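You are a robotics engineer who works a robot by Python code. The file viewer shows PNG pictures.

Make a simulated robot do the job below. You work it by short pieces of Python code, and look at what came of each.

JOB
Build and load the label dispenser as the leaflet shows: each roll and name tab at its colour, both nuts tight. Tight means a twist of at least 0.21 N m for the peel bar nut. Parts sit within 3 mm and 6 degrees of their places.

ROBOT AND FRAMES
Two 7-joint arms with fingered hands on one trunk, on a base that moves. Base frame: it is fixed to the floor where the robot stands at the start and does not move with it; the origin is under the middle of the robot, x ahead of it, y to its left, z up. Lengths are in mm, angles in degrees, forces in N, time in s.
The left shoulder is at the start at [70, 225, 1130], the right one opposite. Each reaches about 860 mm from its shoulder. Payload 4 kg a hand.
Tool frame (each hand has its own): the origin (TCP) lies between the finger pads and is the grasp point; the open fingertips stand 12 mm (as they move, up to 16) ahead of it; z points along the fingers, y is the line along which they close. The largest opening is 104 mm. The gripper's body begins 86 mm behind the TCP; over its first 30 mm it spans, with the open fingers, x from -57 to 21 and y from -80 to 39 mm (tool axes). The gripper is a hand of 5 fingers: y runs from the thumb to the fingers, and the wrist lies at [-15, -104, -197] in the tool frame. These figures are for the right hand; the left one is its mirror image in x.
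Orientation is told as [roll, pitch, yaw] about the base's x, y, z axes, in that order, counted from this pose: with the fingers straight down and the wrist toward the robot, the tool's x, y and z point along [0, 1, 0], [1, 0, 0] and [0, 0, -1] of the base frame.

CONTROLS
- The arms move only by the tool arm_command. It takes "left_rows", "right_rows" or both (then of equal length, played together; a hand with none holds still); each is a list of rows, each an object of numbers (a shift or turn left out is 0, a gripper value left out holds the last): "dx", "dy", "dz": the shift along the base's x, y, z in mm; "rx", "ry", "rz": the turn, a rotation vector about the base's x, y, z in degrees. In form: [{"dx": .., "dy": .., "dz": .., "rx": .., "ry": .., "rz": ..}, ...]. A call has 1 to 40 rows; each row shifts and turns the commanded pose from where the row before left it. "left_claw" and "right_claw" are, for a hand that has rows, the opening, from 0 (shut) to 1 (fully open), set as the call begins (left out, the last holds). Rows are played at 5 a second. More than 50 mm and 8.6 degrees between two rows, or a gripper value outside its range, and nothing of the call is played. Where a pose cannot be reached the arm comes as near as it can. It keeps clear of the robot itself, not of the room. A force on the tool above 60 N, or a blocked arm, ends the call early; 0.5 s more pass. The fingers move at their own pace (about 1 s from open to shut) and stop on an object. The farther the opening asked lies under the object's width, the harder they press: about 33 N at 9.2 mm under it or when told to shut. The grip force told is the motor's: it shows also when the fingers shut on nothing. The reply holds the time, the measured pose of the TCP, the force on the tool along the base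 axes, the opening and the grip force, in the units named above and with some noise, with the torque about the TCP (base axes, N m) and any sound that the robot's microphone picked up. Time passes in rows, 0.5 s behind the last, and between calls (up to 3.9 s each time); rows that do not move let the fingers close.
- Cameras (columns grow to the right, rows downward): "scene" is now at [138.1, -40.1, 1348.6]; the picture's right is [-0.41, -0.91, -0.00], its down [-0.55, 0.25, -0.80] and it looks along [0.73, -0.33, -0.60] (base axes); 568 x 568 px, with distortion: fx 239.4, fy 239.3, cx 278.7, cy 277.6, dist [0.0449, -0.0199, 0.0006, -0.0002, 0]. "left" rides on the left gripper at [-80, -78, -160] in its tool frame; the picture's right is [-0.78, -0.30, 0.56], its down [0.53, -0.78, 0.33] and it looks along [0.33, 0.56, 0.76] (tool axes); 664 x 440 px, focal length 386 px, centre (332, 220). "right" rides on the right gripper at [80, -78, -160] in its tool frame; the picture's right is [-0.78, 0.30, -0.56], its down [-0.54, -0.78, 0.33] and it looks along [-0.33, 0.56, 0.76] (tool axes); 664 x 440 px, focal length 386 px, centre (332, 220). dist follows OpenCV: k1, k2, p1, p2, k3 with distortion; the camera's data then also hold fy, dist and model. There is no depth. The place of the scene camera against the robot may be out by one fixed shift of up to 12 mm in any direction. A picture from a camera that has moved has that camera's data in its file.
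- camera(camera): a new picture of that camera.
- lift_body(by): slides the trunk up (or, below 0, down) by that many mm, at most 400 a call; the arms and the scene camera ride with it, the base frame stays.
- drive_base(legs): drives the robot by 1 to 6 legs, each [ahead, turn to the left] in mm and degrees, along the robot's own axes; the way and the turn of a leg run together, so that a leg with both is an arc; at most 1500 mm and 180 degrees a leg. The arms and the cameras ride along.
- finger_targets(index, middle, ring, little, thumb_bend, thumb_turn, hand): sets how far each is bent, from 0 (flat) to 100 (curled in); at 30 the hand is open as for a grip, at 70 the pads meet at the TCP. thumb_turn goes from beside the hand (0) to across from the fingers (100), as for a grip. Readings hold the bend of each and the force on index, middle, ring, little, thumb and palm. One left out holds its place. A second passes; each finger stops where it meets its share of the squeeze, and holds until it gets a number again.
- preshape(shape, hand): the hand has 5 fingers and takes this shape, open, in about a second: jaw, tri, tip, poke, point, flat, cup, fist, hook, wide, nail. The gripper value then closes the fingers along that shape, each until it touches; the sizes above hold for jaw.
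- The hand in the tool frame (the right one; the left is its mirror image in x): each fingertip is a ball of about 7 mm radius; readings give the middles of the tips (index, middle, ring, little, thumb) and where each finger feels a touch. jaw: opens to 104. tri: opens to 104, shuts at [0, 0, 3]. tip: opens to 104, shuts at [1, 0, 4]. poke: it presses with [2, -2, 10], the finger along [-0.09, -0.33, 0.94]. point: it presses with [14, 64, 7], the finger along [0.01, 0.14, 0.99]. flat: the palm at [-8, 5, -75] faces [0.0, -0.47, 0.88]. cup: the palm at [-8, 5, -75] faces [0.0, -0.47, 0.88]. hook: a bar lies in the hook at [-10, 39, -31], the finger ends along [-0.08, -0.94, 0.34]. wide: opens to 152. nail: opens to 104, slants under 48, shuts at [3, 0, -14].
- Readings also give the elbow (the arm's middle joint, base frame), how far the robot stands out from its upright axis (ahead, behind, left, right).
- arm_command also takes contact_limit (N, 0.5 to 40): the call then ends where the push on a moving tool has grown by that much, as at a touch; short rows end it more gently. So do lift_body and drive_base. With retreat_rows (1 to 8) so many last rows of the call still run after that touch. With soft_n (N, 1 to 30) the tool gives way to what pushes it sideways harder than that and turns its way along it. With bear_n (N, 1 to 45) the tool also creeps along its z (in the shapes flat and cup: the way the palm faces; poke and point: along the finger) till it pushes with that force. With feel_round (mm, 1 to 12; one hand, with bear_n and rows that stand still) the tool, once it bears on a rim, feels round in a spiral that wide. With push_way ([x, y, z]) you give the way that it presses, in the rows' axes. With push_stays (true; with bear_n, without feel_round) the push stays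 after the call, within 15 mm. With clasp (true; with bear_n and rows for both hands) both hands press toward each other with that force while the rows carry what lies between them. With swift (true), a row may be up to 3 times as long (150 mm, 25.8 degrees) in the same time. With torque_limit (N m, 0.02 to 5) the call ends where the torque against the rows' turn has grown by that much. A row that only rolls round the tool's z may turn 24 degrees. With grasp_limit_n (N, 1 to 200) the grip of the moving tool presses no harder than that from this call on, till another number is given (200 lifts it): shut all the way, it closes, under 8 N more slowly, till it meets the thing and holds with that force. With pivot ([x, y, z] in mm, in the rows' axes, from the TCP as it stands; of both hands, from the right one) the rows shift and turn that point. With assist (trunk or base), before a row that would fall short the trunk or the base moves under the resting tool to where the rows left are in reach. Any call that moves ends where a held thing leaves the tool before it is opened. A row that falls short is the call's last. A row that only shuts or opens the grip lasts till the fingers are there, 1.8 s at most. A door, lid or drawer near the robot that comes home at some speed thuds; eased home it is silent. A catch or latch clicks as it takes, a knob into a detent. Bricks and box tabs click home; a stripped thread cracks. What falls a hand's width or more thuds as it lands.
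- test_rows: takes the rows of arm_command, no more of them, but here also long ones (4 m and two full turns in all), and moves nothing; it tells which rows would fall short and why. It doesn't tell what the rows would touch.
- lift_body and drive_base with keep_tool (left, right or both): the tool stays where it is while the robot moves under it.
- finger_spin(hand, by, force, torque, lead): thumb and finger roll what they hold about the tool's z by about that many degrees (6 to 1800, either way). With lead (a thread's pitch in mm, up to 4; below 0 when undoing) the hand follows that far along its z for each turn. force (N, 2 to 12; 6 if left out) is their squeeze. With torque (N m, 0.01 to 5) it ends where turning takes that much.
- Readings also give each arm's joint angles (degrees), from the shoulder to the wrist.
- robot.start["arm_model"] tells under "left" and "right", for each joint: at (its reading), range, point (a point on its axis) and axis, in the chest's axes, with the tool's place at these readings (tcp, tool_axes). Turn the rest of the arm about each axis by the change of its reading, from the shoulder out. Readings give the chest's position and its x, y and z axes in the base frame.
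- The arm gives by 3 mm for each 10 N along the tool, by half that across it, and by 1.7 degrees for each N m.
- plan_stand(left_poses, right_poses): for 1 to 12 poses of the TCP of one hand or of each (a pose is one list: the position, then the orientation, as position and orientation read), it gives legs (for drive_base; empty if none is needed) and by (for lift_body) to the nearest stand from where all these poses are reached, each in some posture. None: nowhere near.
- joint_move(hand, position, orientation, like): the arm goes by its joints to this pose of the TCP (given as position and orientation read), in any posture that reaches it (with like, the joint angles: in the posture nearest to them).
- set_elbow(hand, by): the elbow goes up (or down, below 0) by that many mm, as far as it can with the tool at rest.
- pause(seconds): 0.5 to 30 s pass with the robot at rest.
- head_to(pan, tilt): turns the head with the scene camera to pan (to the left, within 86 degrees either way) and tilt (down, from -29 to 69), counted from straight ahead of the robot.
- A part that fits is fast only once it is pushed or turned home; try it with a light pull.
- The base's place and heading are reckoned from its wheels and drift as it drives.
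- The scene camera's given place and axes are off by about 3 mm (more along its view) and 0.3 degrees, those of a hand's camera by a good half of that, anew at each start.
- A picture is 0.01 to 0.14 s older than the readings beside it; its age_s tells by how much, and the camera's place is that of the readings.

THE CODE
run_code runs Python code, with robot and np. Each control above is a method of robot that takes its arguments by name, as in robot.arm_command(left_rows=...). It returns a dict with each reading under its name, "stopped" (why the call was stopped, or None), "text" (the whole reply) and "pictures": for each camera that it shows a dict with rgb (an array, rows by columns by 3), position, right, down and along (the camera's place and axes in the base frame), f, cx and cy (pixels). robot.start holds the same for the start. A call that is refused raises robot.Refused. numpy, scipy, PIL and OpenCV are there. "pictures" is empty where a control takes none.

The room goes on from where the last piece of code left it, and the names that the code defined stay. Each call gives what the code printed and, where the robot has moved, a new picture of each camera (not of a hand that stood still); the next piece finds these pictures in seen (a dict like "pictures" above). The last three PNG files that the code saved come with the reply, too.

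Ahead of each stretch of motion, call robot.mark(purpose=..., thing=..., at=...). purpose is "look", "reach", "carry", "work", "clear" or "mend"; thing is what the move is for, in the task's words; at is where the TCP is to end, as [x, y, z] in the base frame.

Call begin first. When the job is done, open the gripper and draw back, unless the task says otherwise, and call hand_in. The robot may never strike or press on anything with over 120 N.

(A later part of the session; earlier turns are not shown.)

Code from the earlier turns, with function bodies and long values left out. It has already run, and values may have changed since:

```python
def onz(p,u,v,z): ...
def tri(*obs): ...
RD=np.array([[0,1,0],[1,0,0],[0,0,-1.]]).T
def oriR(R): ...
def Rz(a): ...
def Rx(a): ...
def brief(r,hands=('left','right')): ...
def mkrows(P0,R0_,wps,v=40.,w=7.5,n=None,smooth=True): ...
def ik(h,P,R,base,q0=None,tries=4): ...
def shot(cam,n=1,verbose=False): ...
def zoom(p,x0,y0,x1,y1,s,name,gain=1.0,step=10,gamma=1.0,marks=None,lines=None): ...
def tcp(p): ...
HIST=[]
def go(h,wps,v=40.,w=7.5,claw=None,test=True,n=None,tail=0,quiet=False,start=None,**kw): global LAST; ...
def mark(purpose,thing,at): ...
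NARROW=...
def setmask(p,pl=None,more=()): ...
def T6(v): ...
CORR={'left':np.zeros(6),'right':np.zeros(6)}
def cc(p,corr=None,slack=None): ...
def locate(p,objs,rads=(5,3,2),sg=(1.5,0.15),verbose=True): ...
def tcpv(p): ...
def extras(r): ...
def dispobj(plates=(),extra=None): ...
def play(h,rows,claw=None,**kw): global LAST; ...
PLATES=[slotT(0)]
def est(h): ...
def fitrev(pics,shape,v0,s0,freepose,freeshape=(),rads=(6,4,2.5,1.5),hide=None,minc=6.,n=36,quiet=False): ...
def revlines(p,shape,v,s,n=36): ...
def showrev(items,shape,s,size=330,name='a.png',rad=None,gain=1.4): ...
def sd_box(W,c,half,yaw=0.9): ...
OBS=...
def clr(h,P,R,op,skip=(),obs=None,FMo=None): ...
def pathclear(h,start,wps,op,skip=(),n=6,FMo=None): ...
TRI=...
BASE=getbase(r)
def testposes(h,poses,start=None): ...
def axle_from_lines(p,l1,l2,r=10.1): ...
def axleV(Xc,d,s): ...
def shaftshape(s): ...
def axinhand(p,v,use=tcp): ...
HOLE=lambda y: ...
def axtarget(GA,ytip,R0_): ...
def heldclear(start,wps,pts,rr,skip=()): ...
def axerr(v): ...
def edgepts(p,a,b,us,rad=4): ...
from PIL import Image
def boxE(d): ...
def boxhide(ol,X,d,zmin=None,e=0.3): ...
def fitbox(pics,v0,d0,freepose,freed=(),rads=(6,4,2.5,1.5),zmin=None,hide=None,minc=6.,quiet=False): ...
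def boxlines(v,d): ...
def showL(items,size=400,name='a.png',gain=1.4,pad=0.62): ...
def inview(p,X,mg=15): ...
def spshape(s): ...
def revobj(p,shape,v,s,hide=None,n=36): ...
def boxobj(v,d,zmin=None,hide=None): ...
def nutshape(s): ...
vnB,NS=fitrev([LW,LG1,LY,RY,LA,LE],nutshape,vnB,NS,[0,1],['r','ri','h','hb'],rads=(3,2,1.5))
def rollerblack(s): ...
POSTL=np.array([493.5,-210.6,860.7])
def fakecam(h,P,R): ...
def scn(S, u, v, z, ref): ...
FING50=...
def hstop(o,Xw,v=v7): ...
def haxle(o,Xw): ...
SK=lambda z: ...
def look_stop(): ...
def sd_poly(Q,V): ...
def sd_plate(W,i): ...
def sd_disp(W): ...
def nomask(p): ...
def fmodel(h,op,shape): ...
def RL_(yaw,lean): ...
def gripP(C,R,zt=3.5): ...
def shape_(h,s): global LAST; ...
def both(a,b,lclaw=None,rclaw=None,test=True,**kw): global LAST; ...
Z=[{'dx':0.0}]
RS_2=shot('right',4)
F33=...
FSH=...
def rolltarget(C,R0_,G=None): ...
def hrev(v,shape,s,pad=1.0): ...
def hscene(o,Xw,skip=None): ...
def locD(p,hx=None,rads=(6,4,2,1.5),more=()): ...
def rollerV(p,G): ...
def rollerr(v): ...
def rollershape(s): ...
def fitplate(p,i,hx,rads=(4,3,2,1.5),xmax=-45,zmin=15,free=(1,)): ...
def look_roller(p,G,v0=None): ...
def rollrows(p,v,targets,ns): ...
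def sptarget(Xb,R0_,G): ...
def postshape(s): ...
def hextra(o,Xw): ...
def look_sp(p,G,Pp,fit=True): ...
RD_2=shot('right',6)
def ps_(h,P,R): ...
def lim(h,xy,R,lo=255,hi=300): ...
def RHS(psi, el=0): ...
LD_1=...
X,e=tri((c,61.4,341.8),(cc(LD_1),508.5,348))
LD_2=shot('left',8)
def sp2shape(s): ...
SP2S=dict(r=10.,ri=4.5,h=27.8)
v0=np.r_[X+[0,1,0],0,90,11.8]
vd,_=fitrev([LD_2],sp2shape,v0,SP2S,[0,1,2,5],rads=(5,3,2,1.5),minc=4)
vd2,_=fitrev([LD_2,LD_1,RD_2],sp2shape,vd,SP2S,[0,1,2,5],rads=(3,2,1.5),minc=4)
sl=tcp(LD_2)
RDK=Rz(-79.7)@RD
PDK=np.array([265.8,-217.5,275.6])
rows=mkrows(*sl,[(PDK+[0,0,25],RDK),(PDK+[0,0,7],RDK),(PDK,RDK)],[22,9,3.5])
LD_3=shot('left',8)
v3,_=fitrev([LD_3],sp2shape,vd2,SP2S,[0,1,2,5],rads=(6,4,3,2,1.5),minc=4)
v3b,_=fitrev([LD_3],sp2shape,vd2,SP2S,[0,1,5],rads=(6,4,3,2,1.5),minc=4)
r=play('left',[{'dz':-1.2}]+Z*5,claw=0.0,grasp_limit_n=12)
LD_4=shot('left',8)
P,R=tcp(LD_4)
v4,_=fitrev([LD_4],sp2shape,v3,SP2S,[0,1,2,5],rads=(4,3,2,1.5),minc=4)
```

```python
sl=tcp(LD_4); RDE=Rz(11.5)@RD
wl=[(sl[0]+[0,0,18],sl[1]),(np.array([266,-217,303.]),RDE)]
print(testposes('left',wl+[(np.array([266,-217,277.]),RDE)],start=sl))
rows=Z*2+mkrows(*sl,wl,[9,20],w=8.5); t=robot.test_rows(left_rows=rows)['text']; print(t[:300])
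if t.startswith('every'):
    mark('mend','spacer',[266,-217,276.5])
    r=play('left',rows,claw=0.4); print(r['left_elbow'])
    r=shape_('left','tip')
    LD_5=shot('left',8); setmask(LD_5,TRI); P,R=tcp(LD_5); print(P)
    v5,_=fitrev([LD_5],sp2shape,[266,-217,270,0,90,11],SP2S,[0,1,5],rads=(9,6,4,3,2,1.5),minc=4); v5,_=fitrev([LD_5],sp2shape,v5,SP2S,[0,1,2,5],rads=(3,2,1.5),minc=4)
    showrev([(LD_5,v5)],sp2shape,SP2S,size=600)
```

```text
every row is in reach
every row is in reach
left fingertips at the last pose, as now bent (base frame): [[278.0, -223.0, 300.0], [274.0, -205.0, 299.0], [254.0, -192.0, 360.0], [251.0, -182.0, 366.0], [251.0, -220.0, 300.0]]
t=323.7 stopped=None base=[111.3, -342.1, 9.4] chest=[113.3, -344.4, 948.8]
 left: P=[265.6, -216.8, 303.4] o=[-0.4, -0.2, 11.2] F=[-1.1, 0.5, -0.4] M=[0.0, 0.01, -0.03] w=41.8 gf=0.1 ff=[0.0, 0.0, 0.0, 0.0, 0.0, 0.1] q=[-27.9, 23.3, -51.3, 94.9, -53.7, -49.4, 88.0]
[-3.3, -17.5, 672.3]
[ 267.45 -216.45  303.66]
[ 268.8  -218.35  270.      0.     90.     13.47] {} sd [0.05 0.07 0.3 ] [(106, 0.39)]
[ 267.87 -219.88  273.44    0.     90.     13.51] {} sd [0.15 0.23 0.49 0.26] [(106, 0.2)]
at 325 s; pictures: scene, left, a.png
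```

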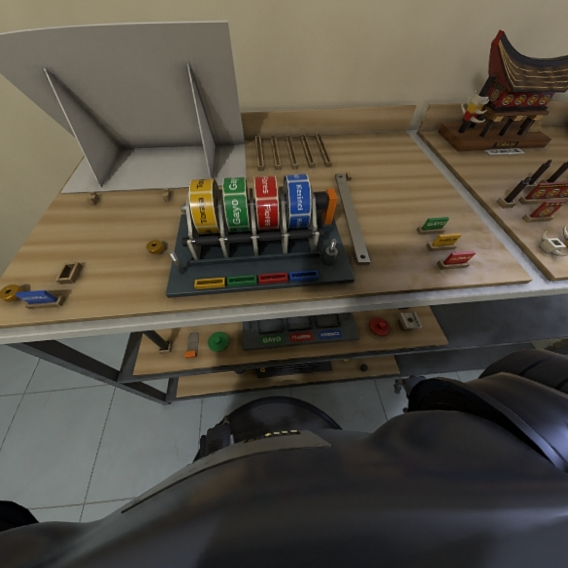

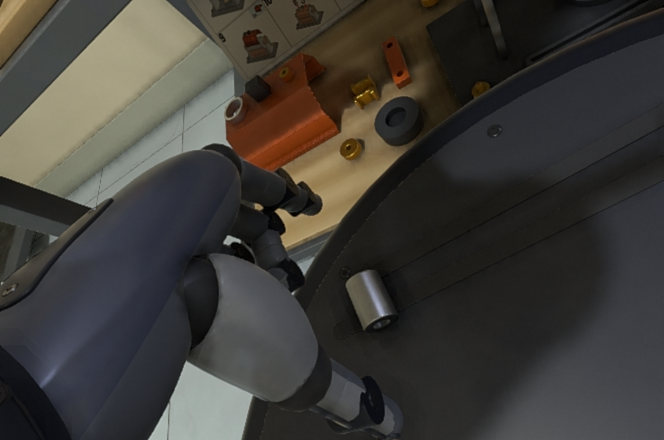

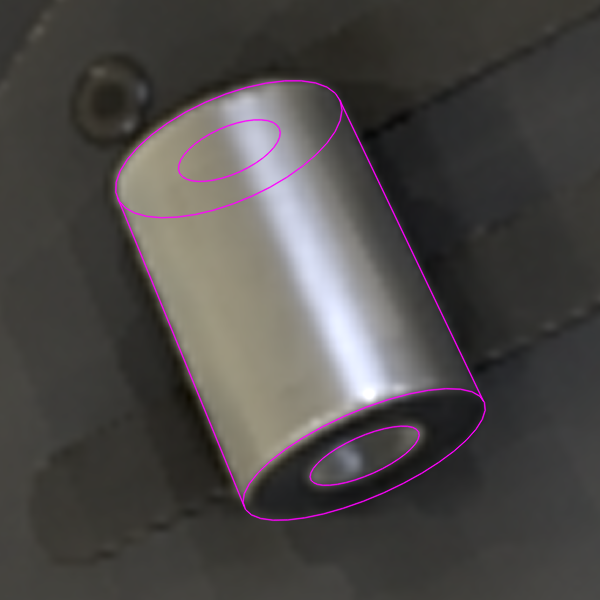

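```python
print(tri((cc(LD_5),345.7,273.2),(cc(LD_2),397.5,348),(cc(LD_1),496.3,366.2),(cc(RD_2),84.9,337.7)),tri((cc(LD_5),495,131),(cc(LD_2),322.7,137),(cc(LD_3),246,84)))
RDE=Rz(13.5)@RD; PDE=np.array([269.2,-217.4,276.0])
r=play('left',mkrows(P,R,[(PDE+[0,0,7],RDE),(PDE,RDE)],[7,3.5]),claw=0.42)
LD_6=shot('left',8); setmask(LD_6,NARROW,FING50); P,R=tcp(LD_6); print(P,r['left_fingertips'])
for z in (266.5,270):
    v6,_=fitrev([LD_6],sp2shape,[269,-218,z,0,90,13.5],SP2S,[0,1,5],rads=(9,6,4,3,2,1.5),minc=4); print('in tool',R.T@(v6[:3]-P))
tips=np.array(r['left_fingertips'])@R.T+P
zoom(cc(LD_6),270,200,430,390,5,'a.png',1.8,0,0.7,marks=tips[[0,4]],lines=revlines(LD_6,sp2shape,v6,SP2S));
```

```text
(array([ 291.64, -199.32,  262.08]), [2.6, 1.0, 1.0, 1.3]) (array([ 268.92, -315.45,  354.01]), [10.8, 15.2, 19.0])
t=326.1 stopped=None base=[111.3, -342.1, 9.4] chest=[113.4, -344.1, 948.8]
 left: P=[268.3, -216.6, 274.9] o=[0.0, 0.2, 13.5] F=[0.2, -0.2, -0.2] M=[0.03, 0.01, 0.0] w=41.5 gf=0.1 ff=[0.0, 0.1, 0.0, 0.0, 0.1, 0.0] q=[-26.3, 19.6, -50.5, 87.4, -56.2, -48.1, 92.0]
[ 268.41 -217.55  274.68] [[0.3, 28.0, 4.2], [7.8, -3.8, -47.8], [24.7, -6.8, -56.2], [35.3, -7.6, -62.0], [0.2, -28.3, 3.0]]
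[ 268.74 -218.    266.5     0.     90.     13.9 ] {} sd [0.12 0.08 0.4 ] [(28, 0.17)]
in tool [-0.54  0.23  8.17]
[ 267.78 -219.75  270.      0.     90.     14.11] {} sd [0.12 0.08 0.4 ] [(28, 0.21)]
in tool [-2.01 -1.13  4.67]
at 326 s; pictures: scene, left, a.png
```

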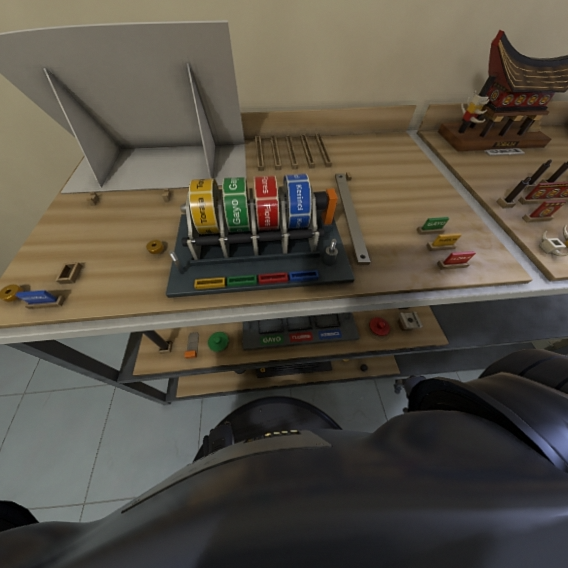

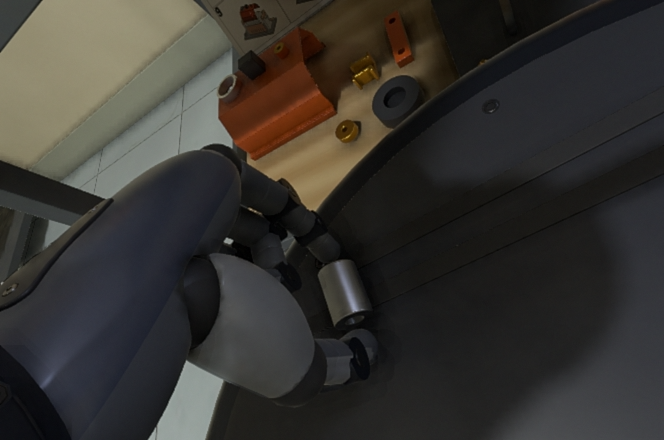

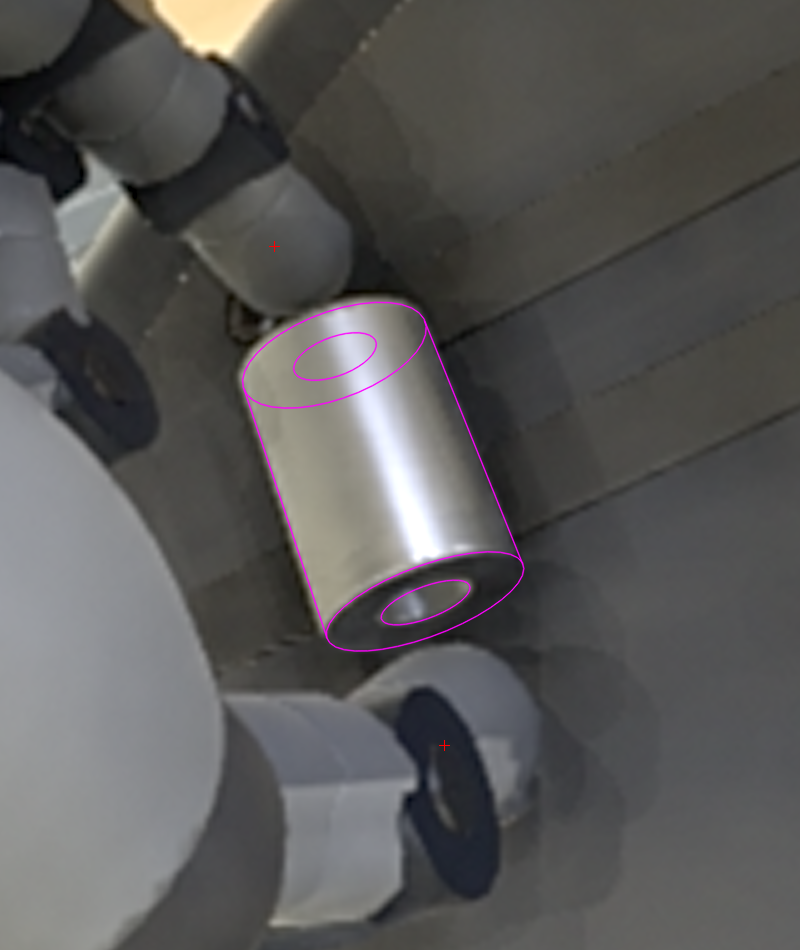

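```python
r=play('left',Z*5,claw=0.0,grasp_limit_n=11); print(r['left_fingertips'])
LD_7=shot('left',4)
zoom(cc(LD_7),270,200,430,390,5,'a.png',1.8,0,0.7);
```

```text
t=328.2 stopped=None base=[111.3, -342.1, 9.4] chest=[113.4, -344.1, 948.8]
 left: P=[268.3, -216.5, 274.9] o=[0.1, 0.2, 13.5] F=[-0.1, -0.6, -0.7] M=[0.02, 0.01, 0.01] w=22.5 gf=10.6 ff=[10.3, 0.0, 0.1, 0.0, 9.8, 0.0] q=[-26.3, 19.6, -50.5, 87.4, -56.2, -48.1, 92.0]
   left_mean force : [-0.05, 0.11, 0.16]
   left_touch : [[-1.2, 13.1, 1.7], None, None, None, [0.1, -15.7, -0.4]]
   right_mean force : [0.04, -0.11, 0.07]
[[-1.5, 16.3, 4.5], [8.4, -2.6, -56.2], [25.7, -7.9, -63.7], [36.0, -7.7, -69.0], [-0.2, -18.7, 1.7]]
at 328 s; pictures: scene, left, a.png
```

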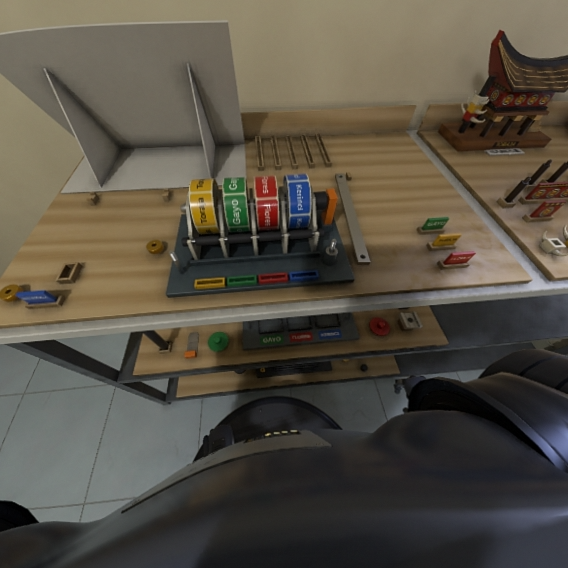

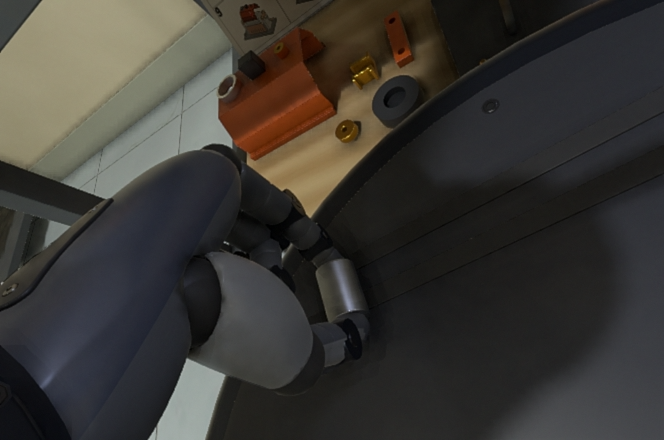

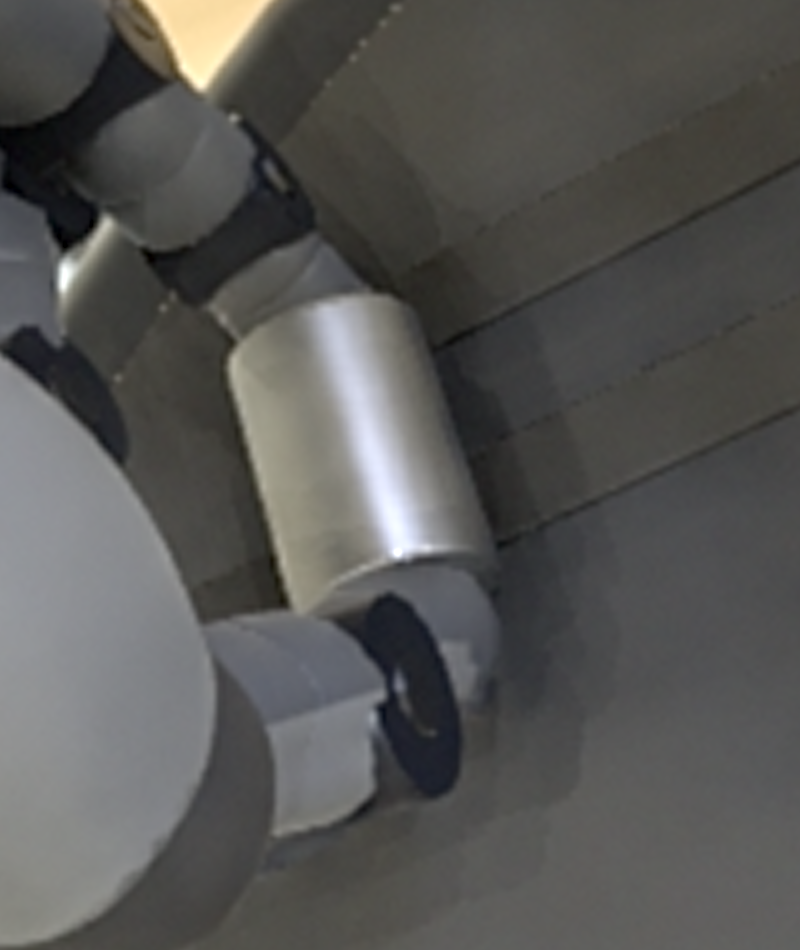

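```python
mark('mend','spacer',[600,-80,808])
r=robot.lift_body(by=330); LAST=r; HIST.append(r); brief(r); extras(r); print(r['left_fingertips'])
def RLL(yaw,lean): return Rz(yaw)@Rx(lean)@RD   # left hand: lean>0 = index side down (A), lean<0 = curled side down (B)
OBS['shold']=lambda W:sd_box(W,[513.4,-16.2,800],[19,12,7])
FL=fmodel('left',24,'tip')
for th in (35,45):
    for yaw in (-15,0,15,30,45):
        R=RLL(yaw,-th); P=gripP([POSTL[0],POSTL[1],806.9+17],R)
        q,e,m=ik('left',P,R,BASE,np.array([20,50,-60,110,10,-40,60.]),tries=1)
        print('post',th,yaw,clr('left',P,R,24,FMo=FL),np.round(q),round(m))
for th in (45,55):
    for yaw,xy in ((-90,(600,-80)),(-60,(620,-60)),(-45,(620,-40)),(0,(620,30))):
        R=RLL(yaw,th); P=gripP([*xy,804],R)
        q,e,m=ik('left',P,R,BASE,np.array([20,50,-60,110,10,-40,20.]),tries=1)
        print('pick',th,yaw,clr('left',P,R,40,skip=('table',),FMo=fmodel('left',40,'tip')),clr('left',P,R,40,FMo=fmodel('left',40,'tip')),np.round(q),round(m))
```

```text
t=332.7 stopped=None base=[111.3, -342.1, 9.4] chest=[113.3, -344.6, 1277.2]
 left: P=[267.4, -216.1, 605.2] o=[0.1, 0.2, 13.5] F=[-0.7, -1.4, 0.5] M=[-0.02, 0.0, -0.02] w=22.5 gf=10.8 ff=[10.6, 0.0, 0.0, 0.0, 9.8, 0.0] q=[-26.1, 19.9, -50.9, 87.8, -56.0, -48.6, 92.1]
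 right: P=[310.6, -679.3, 779.8] o=[-0.2, 0.0, 5.2] F=[0.0, 0.1, 1.4] M=[0.01, -0.01, -0.02] w=29.4 gf=0.0 ff=[0.0, 0.1, 0.0, 0.0, 0.0, 0.0] q=[-51.3, 82.2, -41.9, 124.3, -54.2, -53.0, 127.2]
   left_touch : [[-0.6, 12.7, 1.7], None, None, None, [-0.6, -15.5, 0.7]]
[[-1.5, 16.3, 4.5], [8.1, -2.1, -59.1], [25.0, -3.4, -65.7], [36.7, -5.4, -71.5], [-1.4, -18.7, 2.1]]
post 35 -15 (2.3, 'roller', 2) [ 16.  46. -54. 107.  57. -32.  27.] 37
post 35 0 (7.5, 'postL', 0) [  8.  44. -50. 113.  27. -34.  58.] 31
post 35 15 (7.5, 'postL', 0) [  2.  41. -48. 117.   2. -42.  83.] 27
post 35 30 (7.5, 'postL', 0) [ -5.  33. -46. 119. -15. -53.  97.] 25
post 35 45 (7.5, 'postL', 0) [-12.  21. -41. 119. -29. -61. 101.] 25
post 45 -15 (3.9, 'base', 0) [ 14.  45. -50. 101.  82. -30.   6.] 43
post 45 0 (7.5, 'postL', 0) [  6.  46. -48. 108.  46. -22.  46.] 36
post 45 15 (7.5, 'postL', 0) [ -5.  40. -42. 113.   9. -27.  79.] 31
post 45 30 (7.5, 'postL', 0) [-14.  31. -36. 116. -14. -36.  95.] 28
post 45 45 (7.5, 'postL', 0) [-19.  20. -35. 117. -33. -45. 107.] 27
pick 45 -90 (13.7, 'nutB', 3) (1.7, 'table', 0) [ 52.  54. -97.  91. -18.   6.  16.] 50
pick 45 -60 (36.0, 'nutB', 5) (1.7, 'table', 0) [ 20.  45. -55.  97.   6. -25. -15.] 47
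pick 45 -45 (36.2, 'shold', 27) (1.7, 'table', 0) [ 18.  41. -53.  98.  -9. -38.   3.] 46
pick 45 0 (31.5, 'postL', 37) (1.7, 'table', 0) [ 24.  29. -52.  87. -19. -74.  30.] 41
pick 55 -90 (10.3, 'nutB', 3) (1.6, 'table', 0) [ 31.  53. -74.  91. -18.   8.  -1.] 53
pick 55 -60 (23.8, 'nutB', 5) (1.6, 'table', 0) [ 10.  40. -46.  97. -14. -22. -11.] 47
pick 55 -45 (30.8, 'shold', 27) (1.6, 'table', 0) [ 14.  38. -53.  97. -28. -39.  10.] 47
pick 55 0 (9.3, 'base', 37) (1.6, 'table', 0) [ 22.  24. -51.  82. -32. -76.  26.] 39
at 333 s; pictures: scene, right, left
```

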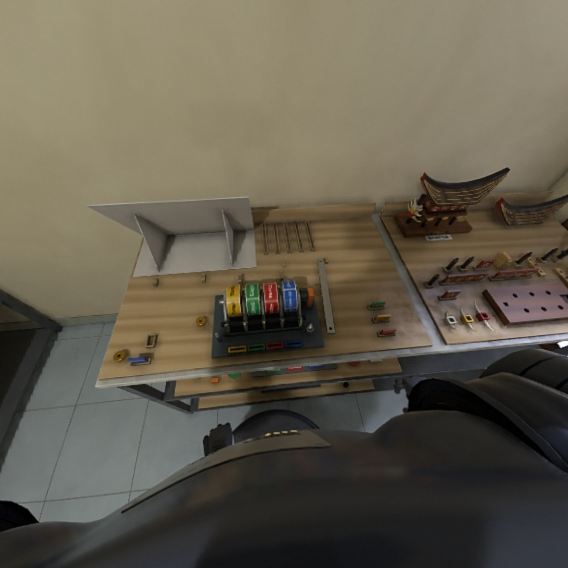

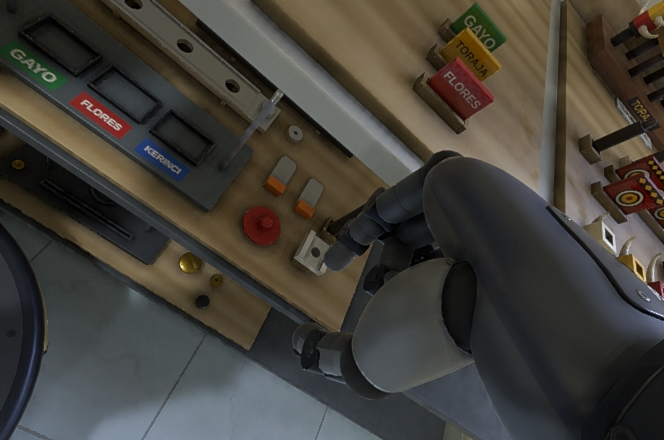

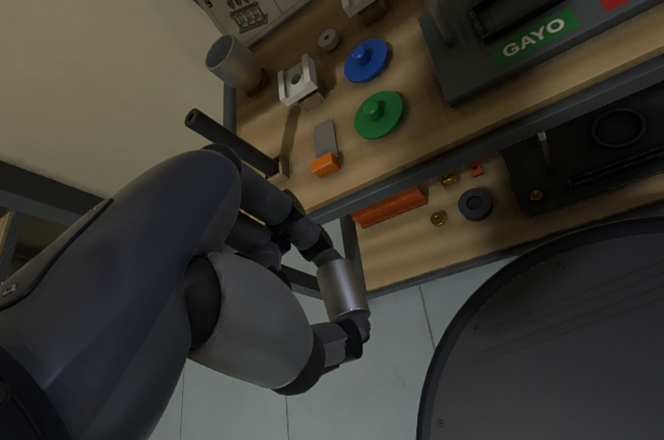

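```python
sl=est('left'); RPD=Rz(20)@RD; XPD=np.array([610.,-70,0])
wl=[(np.array([285,-140,740.]),Rz(10)@RD),(np.array([335,-70,850.]),Rz(10)@RD),(np.array([440,-65,872.]),Rz(14)@RD),(np.array([575,-70,856.]),RPD),(XPD+[0,0,824],RPD)]
FMs=np.vstack([fmodel('left',24,'tip'),[[0,-5,5,10],[0,5,5,10]]])
pc=pathclear('left',sl,wl,24,FMo=FMs,n=10); print(pc,testposes('left',wl))
if pc[0]>10:
    r=go('left',wl,v=[35,40,38,36,20],start=sl)
    r=play('left',[{'dz':-4.}]*2+[{'dz':-1.5}]*10,contact_limit=2.0); print(r['left_fingertips'])
    LD_8=shot('left',6); print(tcp(LD_8)[0])
```

```text
(15.0, 'table', 38, 4, np.float64(1.0)) every row is in reach
t=336.9 stopped=None base=[111.3, -342.1, 9.4] chest=[113.0, -344.1, 1279.0]
 left: P=[610.1, -70.1, 824.0] o=[0.1, 0.1, 20.1] F=[0.4, 0.2, -1.1] M=[0.0, 0.01, -0.03] w=22.4 gf=11.0 ff=[10.8, 0.0, 0.1, 0.0, 10.0, 0.1] q=[19.1, 28.8, -39.0, 99.6, 5.5, -72.6, 52.8]
  true [611.65 -69.42 824.52] [ 0.14  0.05 20.14] err [1.65 0.58 0.52]
   left_touch [[-0.4, 12.9, 2.2], None, None, None, [-0.9, -14.3, 0.4]]
t=339.6 stopped=stopped in row 11 (left hand): the force on the tool changed by as much as was asked; the commanded pose now lies on the row's line, as far along as the tool got base=[111.3, -342.1, 9.4] chest=[112.9, -344.2, 1279.0]
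 left: P=[610.5, -70.2, 805.7] o=[0.0, 0.0, 20.1] F=[-0.3, 0.5, -0.1] M=[0.03, -0.01, 0.0] w=22.4 gf=9.2 ff=[10.9, 0.0, 0.0, 0.0, 9.7, 0.0] q=[18.2, 28.1, -39.3, 96.7, 4.2, -69.5, 53.3]
   left_touch : [[-1.1, 13.1, 2.1], None, None, None, [-0.4, -15.6, 0.5]]
   stopped in row 11 (left hand) : the force on the tool changed by as much as was asked; the commanded pose now lies on the row's line, as far along as the tool got
[[-0.1, 14.8, 4.0], [8.3, -3.1, -59.2], [25.0, -3.4, -65.7], [36.7, -5.4, -71.5], [-2.0, -18.4, 3.2]]
[612.06 -70.76 804.82]
at 340 s; pictures: scene, left
```

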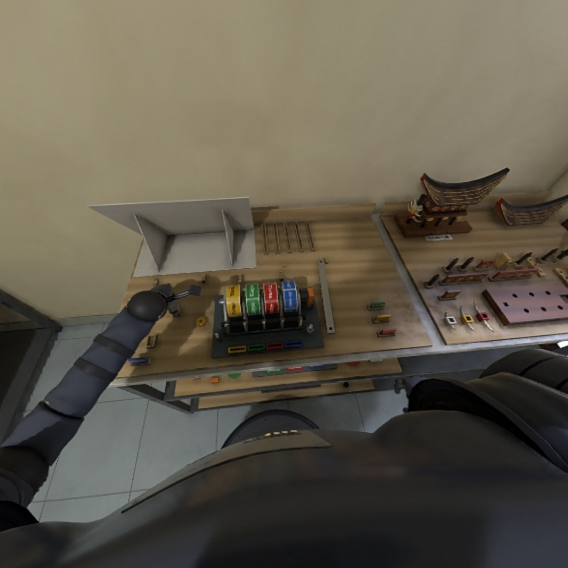

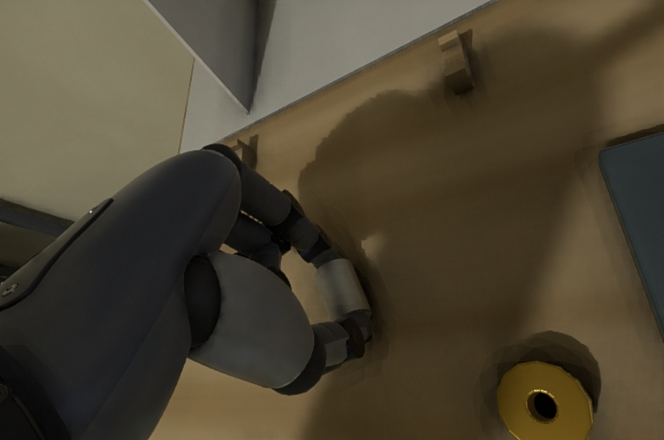

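```python
setmask(LD_8,NARROW,[np.array([[235,160],[290,185],[340,252],[318,264],[298,295],[270,290],[235,250]]),np.array([[308,328],[335,322],[350,311],[372,312],[374,345],[362,368],[325,382],[300,400]])]); LD_8['slack']=np.zeros(6)
locate(LD_8,[revobj(LD_8,nutshape,vnB,NS),dispobj(PLATES)],rads=(9,7,5,3,2,1.5))
P,R=tcpv(LD_8); print(P,oriR(R))
v8,_=fitrev([LD_8],sp2shape,[610,-71,804,0,90,20],SP2S,[0,1,5],rads=(7,5,3,2,1.5),minc=3); print('in tool',R.T@(v8[:3]-P))
tt=np.mean([[r_['left_fingertips'][0],r_['left_fingertips'][4]] for r_ in HIST[-4:]],0); print(tt)
tips=tt@R.T+P
zoom(cc(LD_8),270,200,430,390,5,'a.png',2.2,0,0.7,marks=tips,lines=revlines(LD_8,sp2shape,v8,SP2S));
# same check on the right hand: fingertip marks
P,R=tcp(RS_2); rr=[r_ for r_ in HIST if abs(r_['time_s']-268.0)<0.05][0]; tips=np.array(rr['right_fingertips'])[[0,4]]@R.T+P
a=zoom(cc(RS_2),260,200,400,390,5,None,2.0,0,0.7,marks=tips)
P,R=tcp(LD_3); rr=[r_ for r_ in HIST if abs(r_['time_s']-316.6)<0.05][0]; tips=np.array(rr['left_fingertips'])[[0,1,4]]@R.T+P
b=zoom(cc(LD_3),270,200,410,390,5,None,2.0,0,0.7,marks=tips)
Image.fromarray(np.hstack([a,b])).save('b.png'); print(CORR)
```

```text
left n 81 med 0.48 slack [-1.77  1.62 -1.8   0.01  0.02  0.17]
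[609.88 -69.79 806.65] [ 0.01  0.05 19.9 ]
[609.54 -71.67 804.     0.    90.    21.4 ] {} sd [0.26 0.15 0.75] [(13, 0.05)]
in tool [-1.65 -0.95  2.65]
[[ -1.15  15.93   4.38]
 [ -1.25 -18.62   2.28]]
{'left': array([ 1.01, -0.76,  1.18, -0.03,  0.16, -0.04]), 'right': array([-0.32, -0.03, -1.01,  0.1 , -0.24, -0.03])}
at 340 s; pictures: a.png, b.png
```

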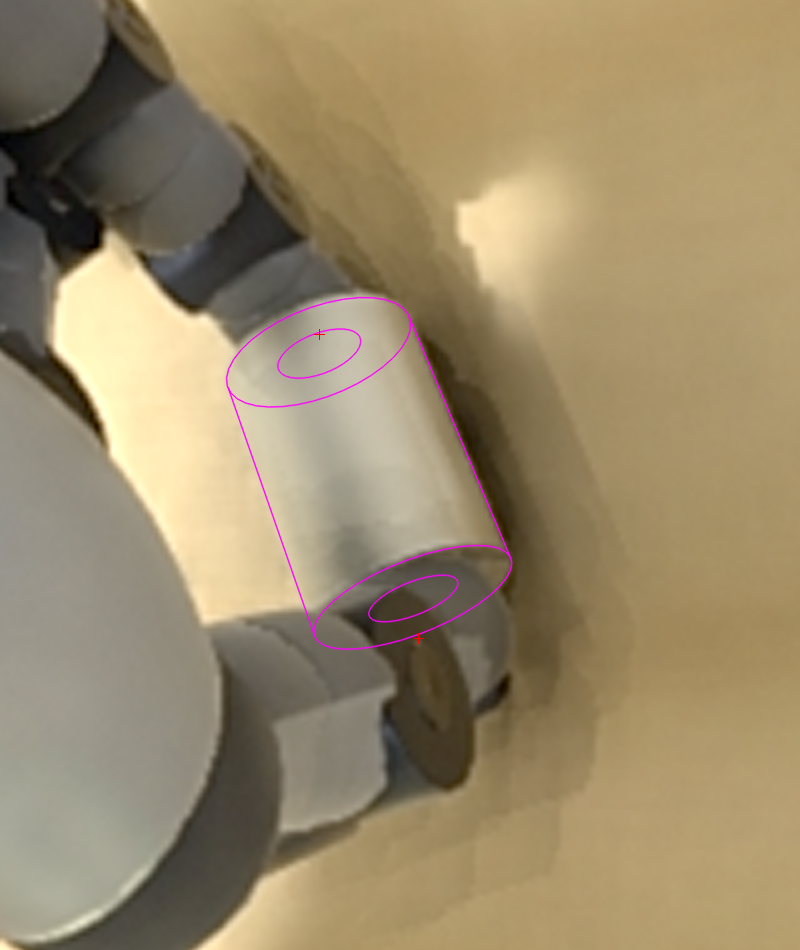

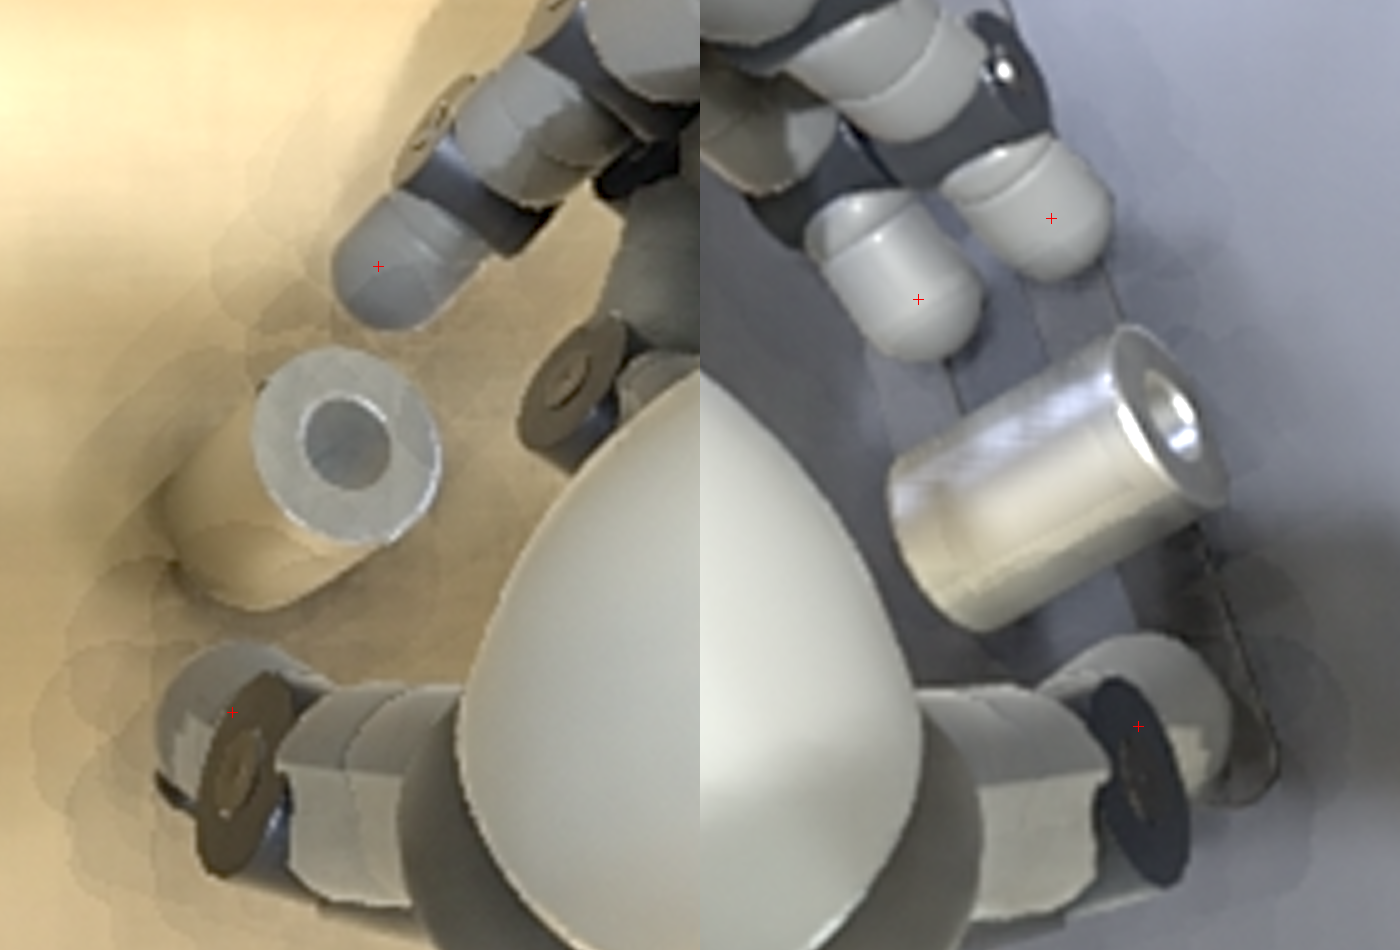

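```python
sl=tcpv(LD_8); XL=np.array([609.8,-71.0,804.0]); RPK=RLL(-69,45)
def gripL(C,R,t=(-0.7,-1.0,3.2)): return np.array(C,float)-R@np.array(t)
PK=gripL(XL,RPK)
wl=[(sl[0]+[0,0,22],sl[1]),(PK+[0,0,26],RPK)]
OBS['sp']=lambda W:np.linalg.norm(W-XL,axis=1)-16
print(pathclear('left',wl[0],wl[1:],42,FMo=fmodel('left',42,'tip'),n=12),testposes('left',wl+[(PK,RPK)]))
r=play('left',Z*2+mkrows(*sl,wl,[8,20],w=8.4),claw=0.4)
LD_9=shot('left',8); setmask(LD_9,NARROW,FING50); P,R=tcp(LD_9); print(P)
v9,_=fitrev([LD_9],sp2shape,[*XL,0,90,21],SP2S,[0,1,5],rads=(9,6,4,3,2,1.5),minc=3); v9b,_=fitrev([LD_9],sp2shape,v9,SP2S,[0,1,2,5],rads=(3,2,1.5),minc=3)
showrev([(LD_9,v9),(LD_9,v9b)],sp2shape,SP2S,size=600)
```

```text
(10.8, 'sp', 24, 0, np.float64(0.33)) every row is in reach
t=344.3 stopped=None base=[111.3, -342.1, 9.4] chest=[112.9, -343.9, 1278.6]
 left: P=[609.5, -70.7, 828.9] o=[45.1, 0.0, -69.0] F=[0.3, -0.5, -0.1] M=[0.0, 0.0, 0.02] w=42.3 gf=0.1 ff=[0.0, 0.0, 0.0, 0.0, 0.1, 0.0] q=[35.0, 53.4, -74.7, 101.6, 5.4, -19.2, -4.8]
[609.65 -72.54 830.06]
[610.05 -70.79 804.     0.    90.    13.91] {} sd [0.19 0.1  0.42] [(46, 0.48)]
[614.71 -70.69 802.3    0.    90.    14.29] {} sd [1.   0.11 0.45 0.46] [(41, 0.45)]
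at 344 s; pictures: scene, left, a.png
```

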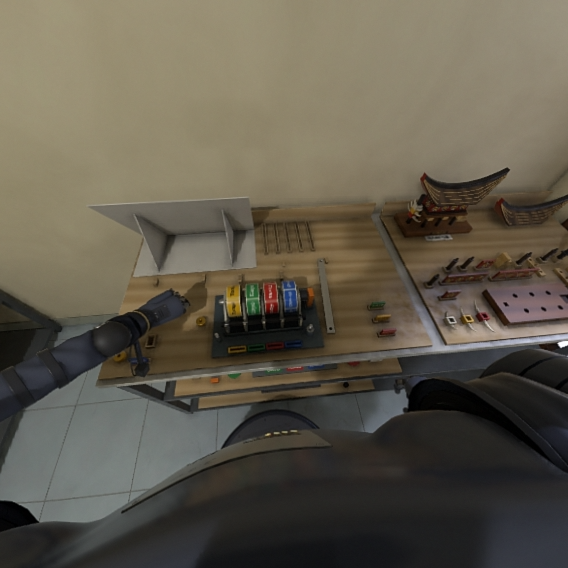

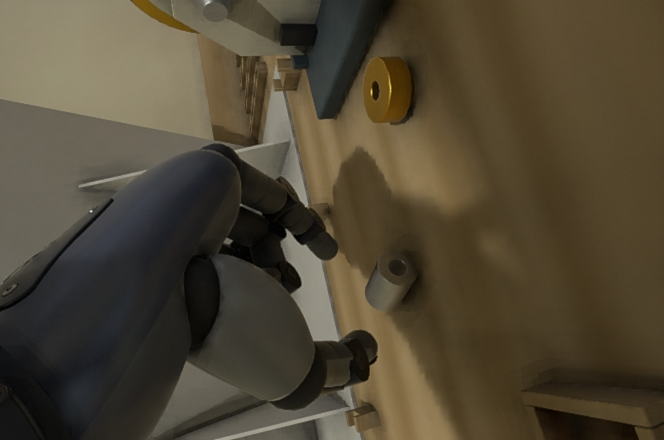

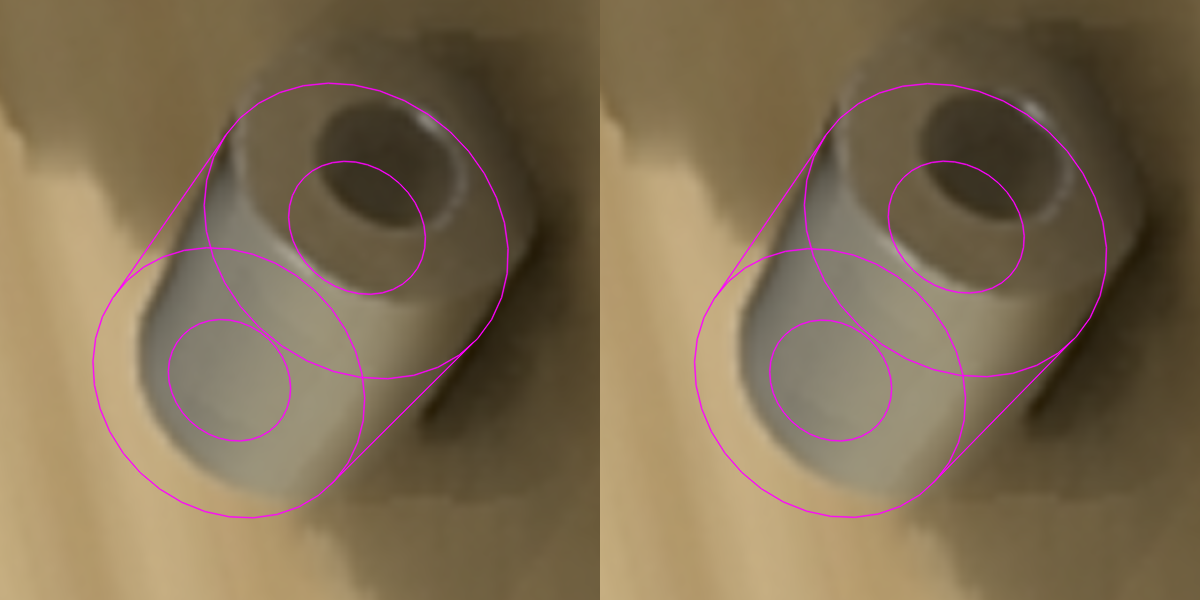

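```python
LD_9['slack']=np.zeros(6)
locD(LD_9,hextra,rads=(7,5,3,2,1.5),more=[revobj(LD_9,nutshape,vnB,NS)])
P,R=tcpv(LD_9); print(P,oriR(R))
zoom(cc(LD_9),355,240,430,320,10,'b.png',2.2,5,0.7);
X1=onz(cc(LD_9),398,267,804); print(X1)
best=None
for yw in (20,25,30):
    d=np.array([np.cos(np.radians(yw)),np.sin(np.radians(yw)),0])
    v9,_=fitrev([LD_9],sp2shape,[*(X1+d*13.9),0,90,yw],SP2S,[0,1,5],rads=(3,2,1.5),minc=3)
v9b,_=fitrev([LD_9],sp2shape,v9,SP2S,[0,1,2,5],rads=(2,1.5),minc=3)
showrev([(LD_9,v9),(LD_9,v9b)],sp2shape,SP2S,size=600)
```

```text
left n 182 med 0.31 slack [-0.84  0.77  1.64 -0.1  -0.06  0.08]
[611.71 -72.1  830.76] [ 45.24   0.01 -68.89]
[593.06 -76.84 804.  ]
[606.65 -71.69 804.     0.    90.    21.46] {} sd [0.12 0.08 0.36] [(91, 0.42)]
[606.66 -71.54 804.     0.    90.    22.11] {} sd [0.12 0.08 0.36] [(89, 0.39)]
[606.66 -71.09 804.     0.    90.    24.07] {} sd [0.12 0.09 0.38] [(83, 0.35)]
[611.31 -72.01 801.8    0.    90.    21.53] {} sd [0.57 0.06 0.26 0.26] [(92, 0.13)]
at 344 s; pictures: b.png, a.png
```

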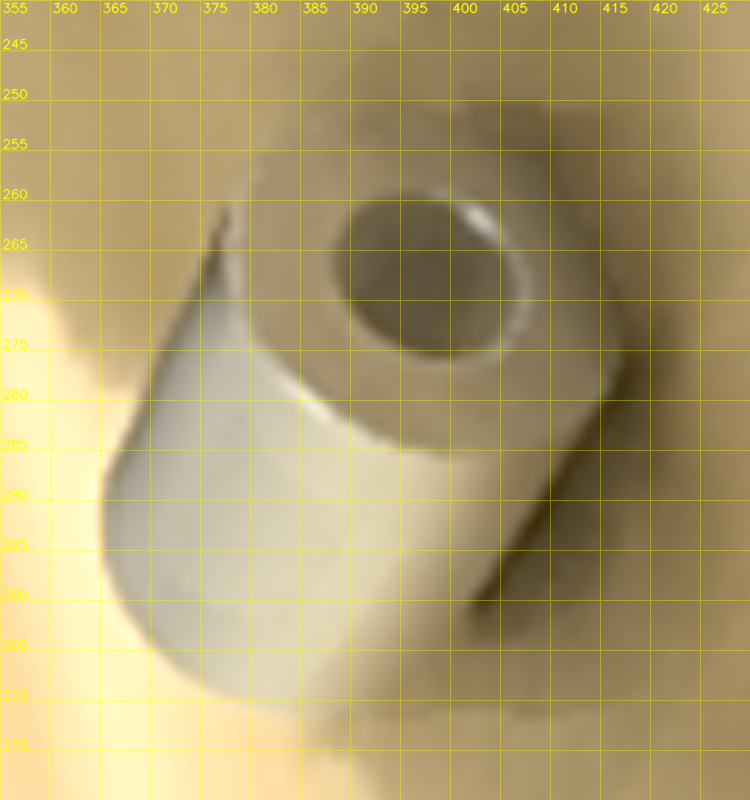

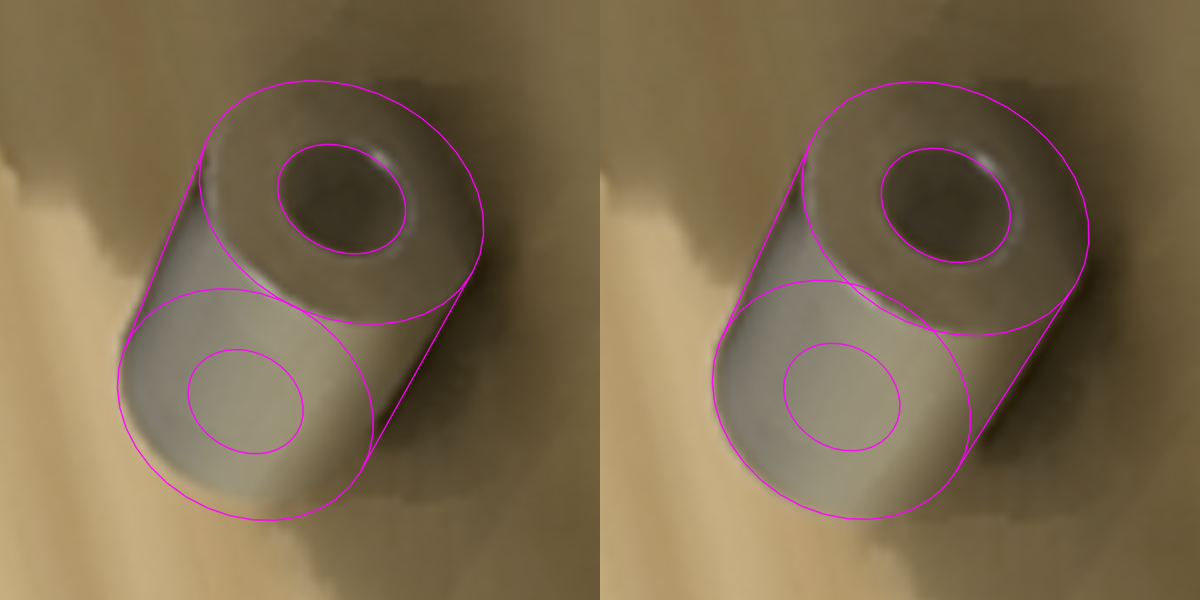

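```python
dS=np.array([np.cos(np.radians(21.5)),np.sin(np.radians(21.5)),0]); RPK=RLL(-68.5,45)
XG=np.array([610.9,-72.0,802.1])-dS*3.5; PK=gripL(XG,RPK)
r=play('left',mkrows(P,R,[(PK+[0,0,6],RPK),(PK,RPK)],[7,3]),claw=0.33,contact_limit=2.0)
LD_10=shot('left',8); setmask(LD_10,NARROW,F33); LD_10['slack']=LD_9['slack'].copy()
locD(LD_10,hextra,rads=(5,3,2,1.5),more=[revobj(LD_10,nutshape,vnB,NS)])
P,R=tcpv(LD_10); print(P,oriR(R)); nomask(LD_10)
v10,_=fitrev([LD_10],sp2shape,v9b,SP2S,[0,1,2,5],rads=(3,2,1.5),minc=3); T=T6(v10)
print('axis point minus pinch point (base)',T[0]-T[1][:,2]*3.5-(P+R@np.array([-0.7,-1,3.2])), r['left_fingertips'])
tips=np.array(r['left_fingertips'])[[0,4]]@R.T+P
zoom(cc(LD_10),270,200,430,390,5,'a.png',2.2,0,0.7,marks=tips,lines=revlines(LD_10,sp2shape,v10,SP2S)+[tips]);
```

```text
t=346.1 stopped=None base=[111.3, -342.1, 9.4] chest=[112.9, -344.1, 1278.6]
 left: P=[604.9, -74.8, 804.0] o=[44.9, -0.1, -68.3] F=[-0.3, 0.6, -0.3] M=[-0.01, 0.03, -0.02] w=35.8 gf=0.0 ff=[0.0, 0.0, 0.0, 0.0, 0.0, 0.0] q=[30.2, 50.8, -71.6, 98.3, 1.1, -17.9, -3.7]
left n 194 med 0.41 slack [-0.94  0.4   1.52 -0.08  0.01  0.21]
[606.11 -74.71 804.86] [ 45.04   0.07 -68.35]
[611.44 -71.61 801.91   0.    90.    21.91] {} sd [0.55 0.05 0.17 0.25] [(100, 0.13)]
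axis point minus pinch point (base) [ 0.81  0.21 -0.19] [[0.2, 24.2, 4.7], [7.2, -4.4, -47.2], [24.9, -7.1, -54.5], [37.3, -7.2, -62.3], [-0.5, -24.9, 3.3]]
at 346 s; pictures: scene, left, a.png
```

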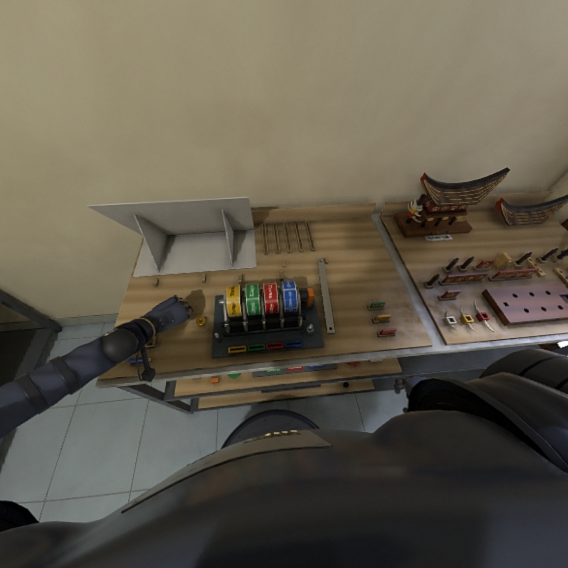

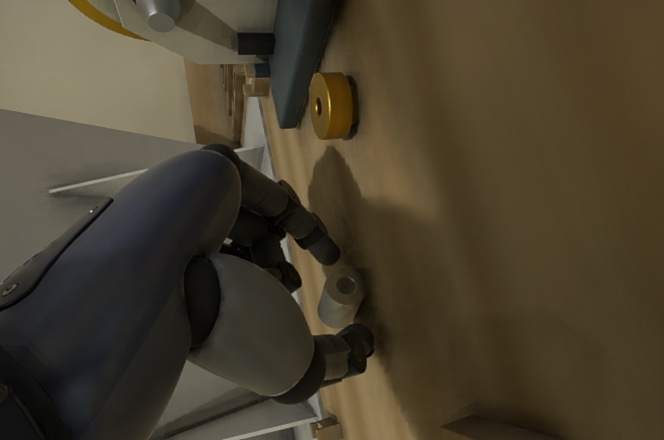

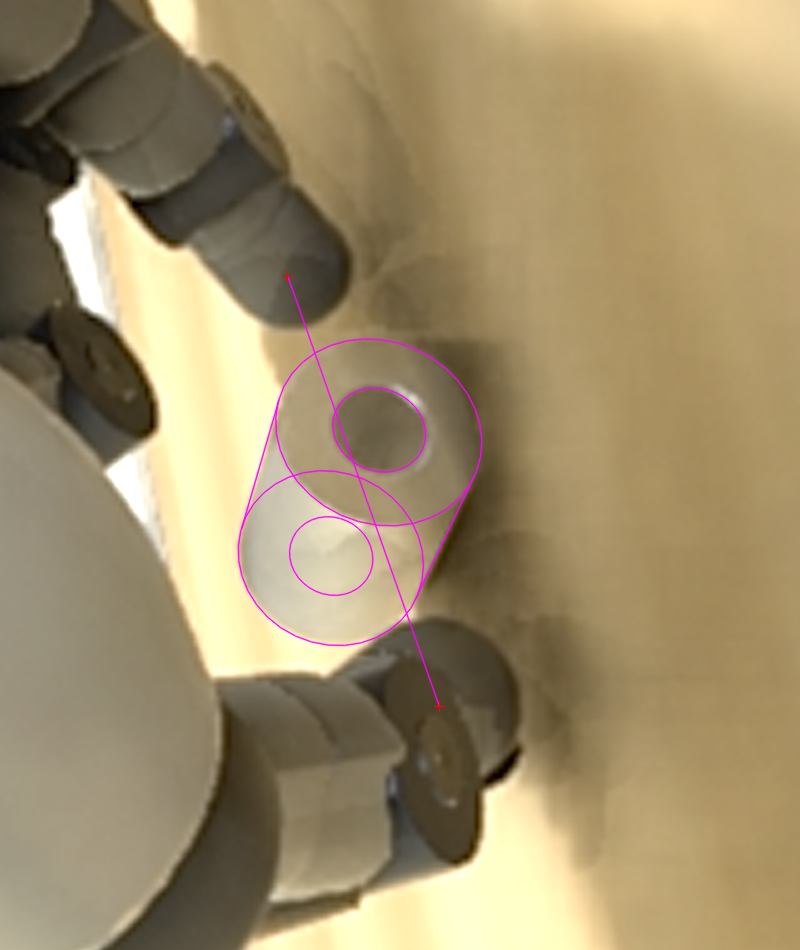

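```python
r=play('left',Z*5,claw=0.0,grasp_limit_n=12); print(r['left_fingertips'])
LD_11=shot('left',8)
zoom(cc(LD_11),270,200,430,390,5,'a.png',2.2,0,0.7);
R=tcp(LD_11)[1]
for i in (0,4): print(R@(np.array(r['left_touch'][i])-np.array(r['left_fingertips'][i])))
```

```text
t=348.6 stopped=None base=[111.3, -342.1, 9.4] chest=[112.8, -344.1, 1278.6]
 left: P=[605.0, -75.0, 804.4] o=[44.9, -0.2, -68.3] F=[0.4, -0.5, -0.1] M=[-0.01, 0.02, 0.0] w=15.6 gf=12.4 ff=[9.9, 0.0, 0.0, 0.0, 10.0, 0.0] q=[30.2, 50.8, -71.6, 98.4, 1.1, -17.9, -3.7]
   left_mean force : [0.1, 0.19, 0.19]
   left_touch : [[-1.1, 8.0, 3.6], None, None, None, [0.1, -9.7, 2.3]]
   right_mean force : [-0.12, 0.07, 0.08]
[[-1.0, 13.1, 3.9], [7.9, -2.7, -58.0], [25.2, -6.0, -64.8], [37.0, -5.7, -69.8], [-0.7, -14.9, 2.2]]
[-2.14  4.64  0.13]
[ 2.51 -4.6   0.51]
at 349 s; pictures: scene, left, a.png
```

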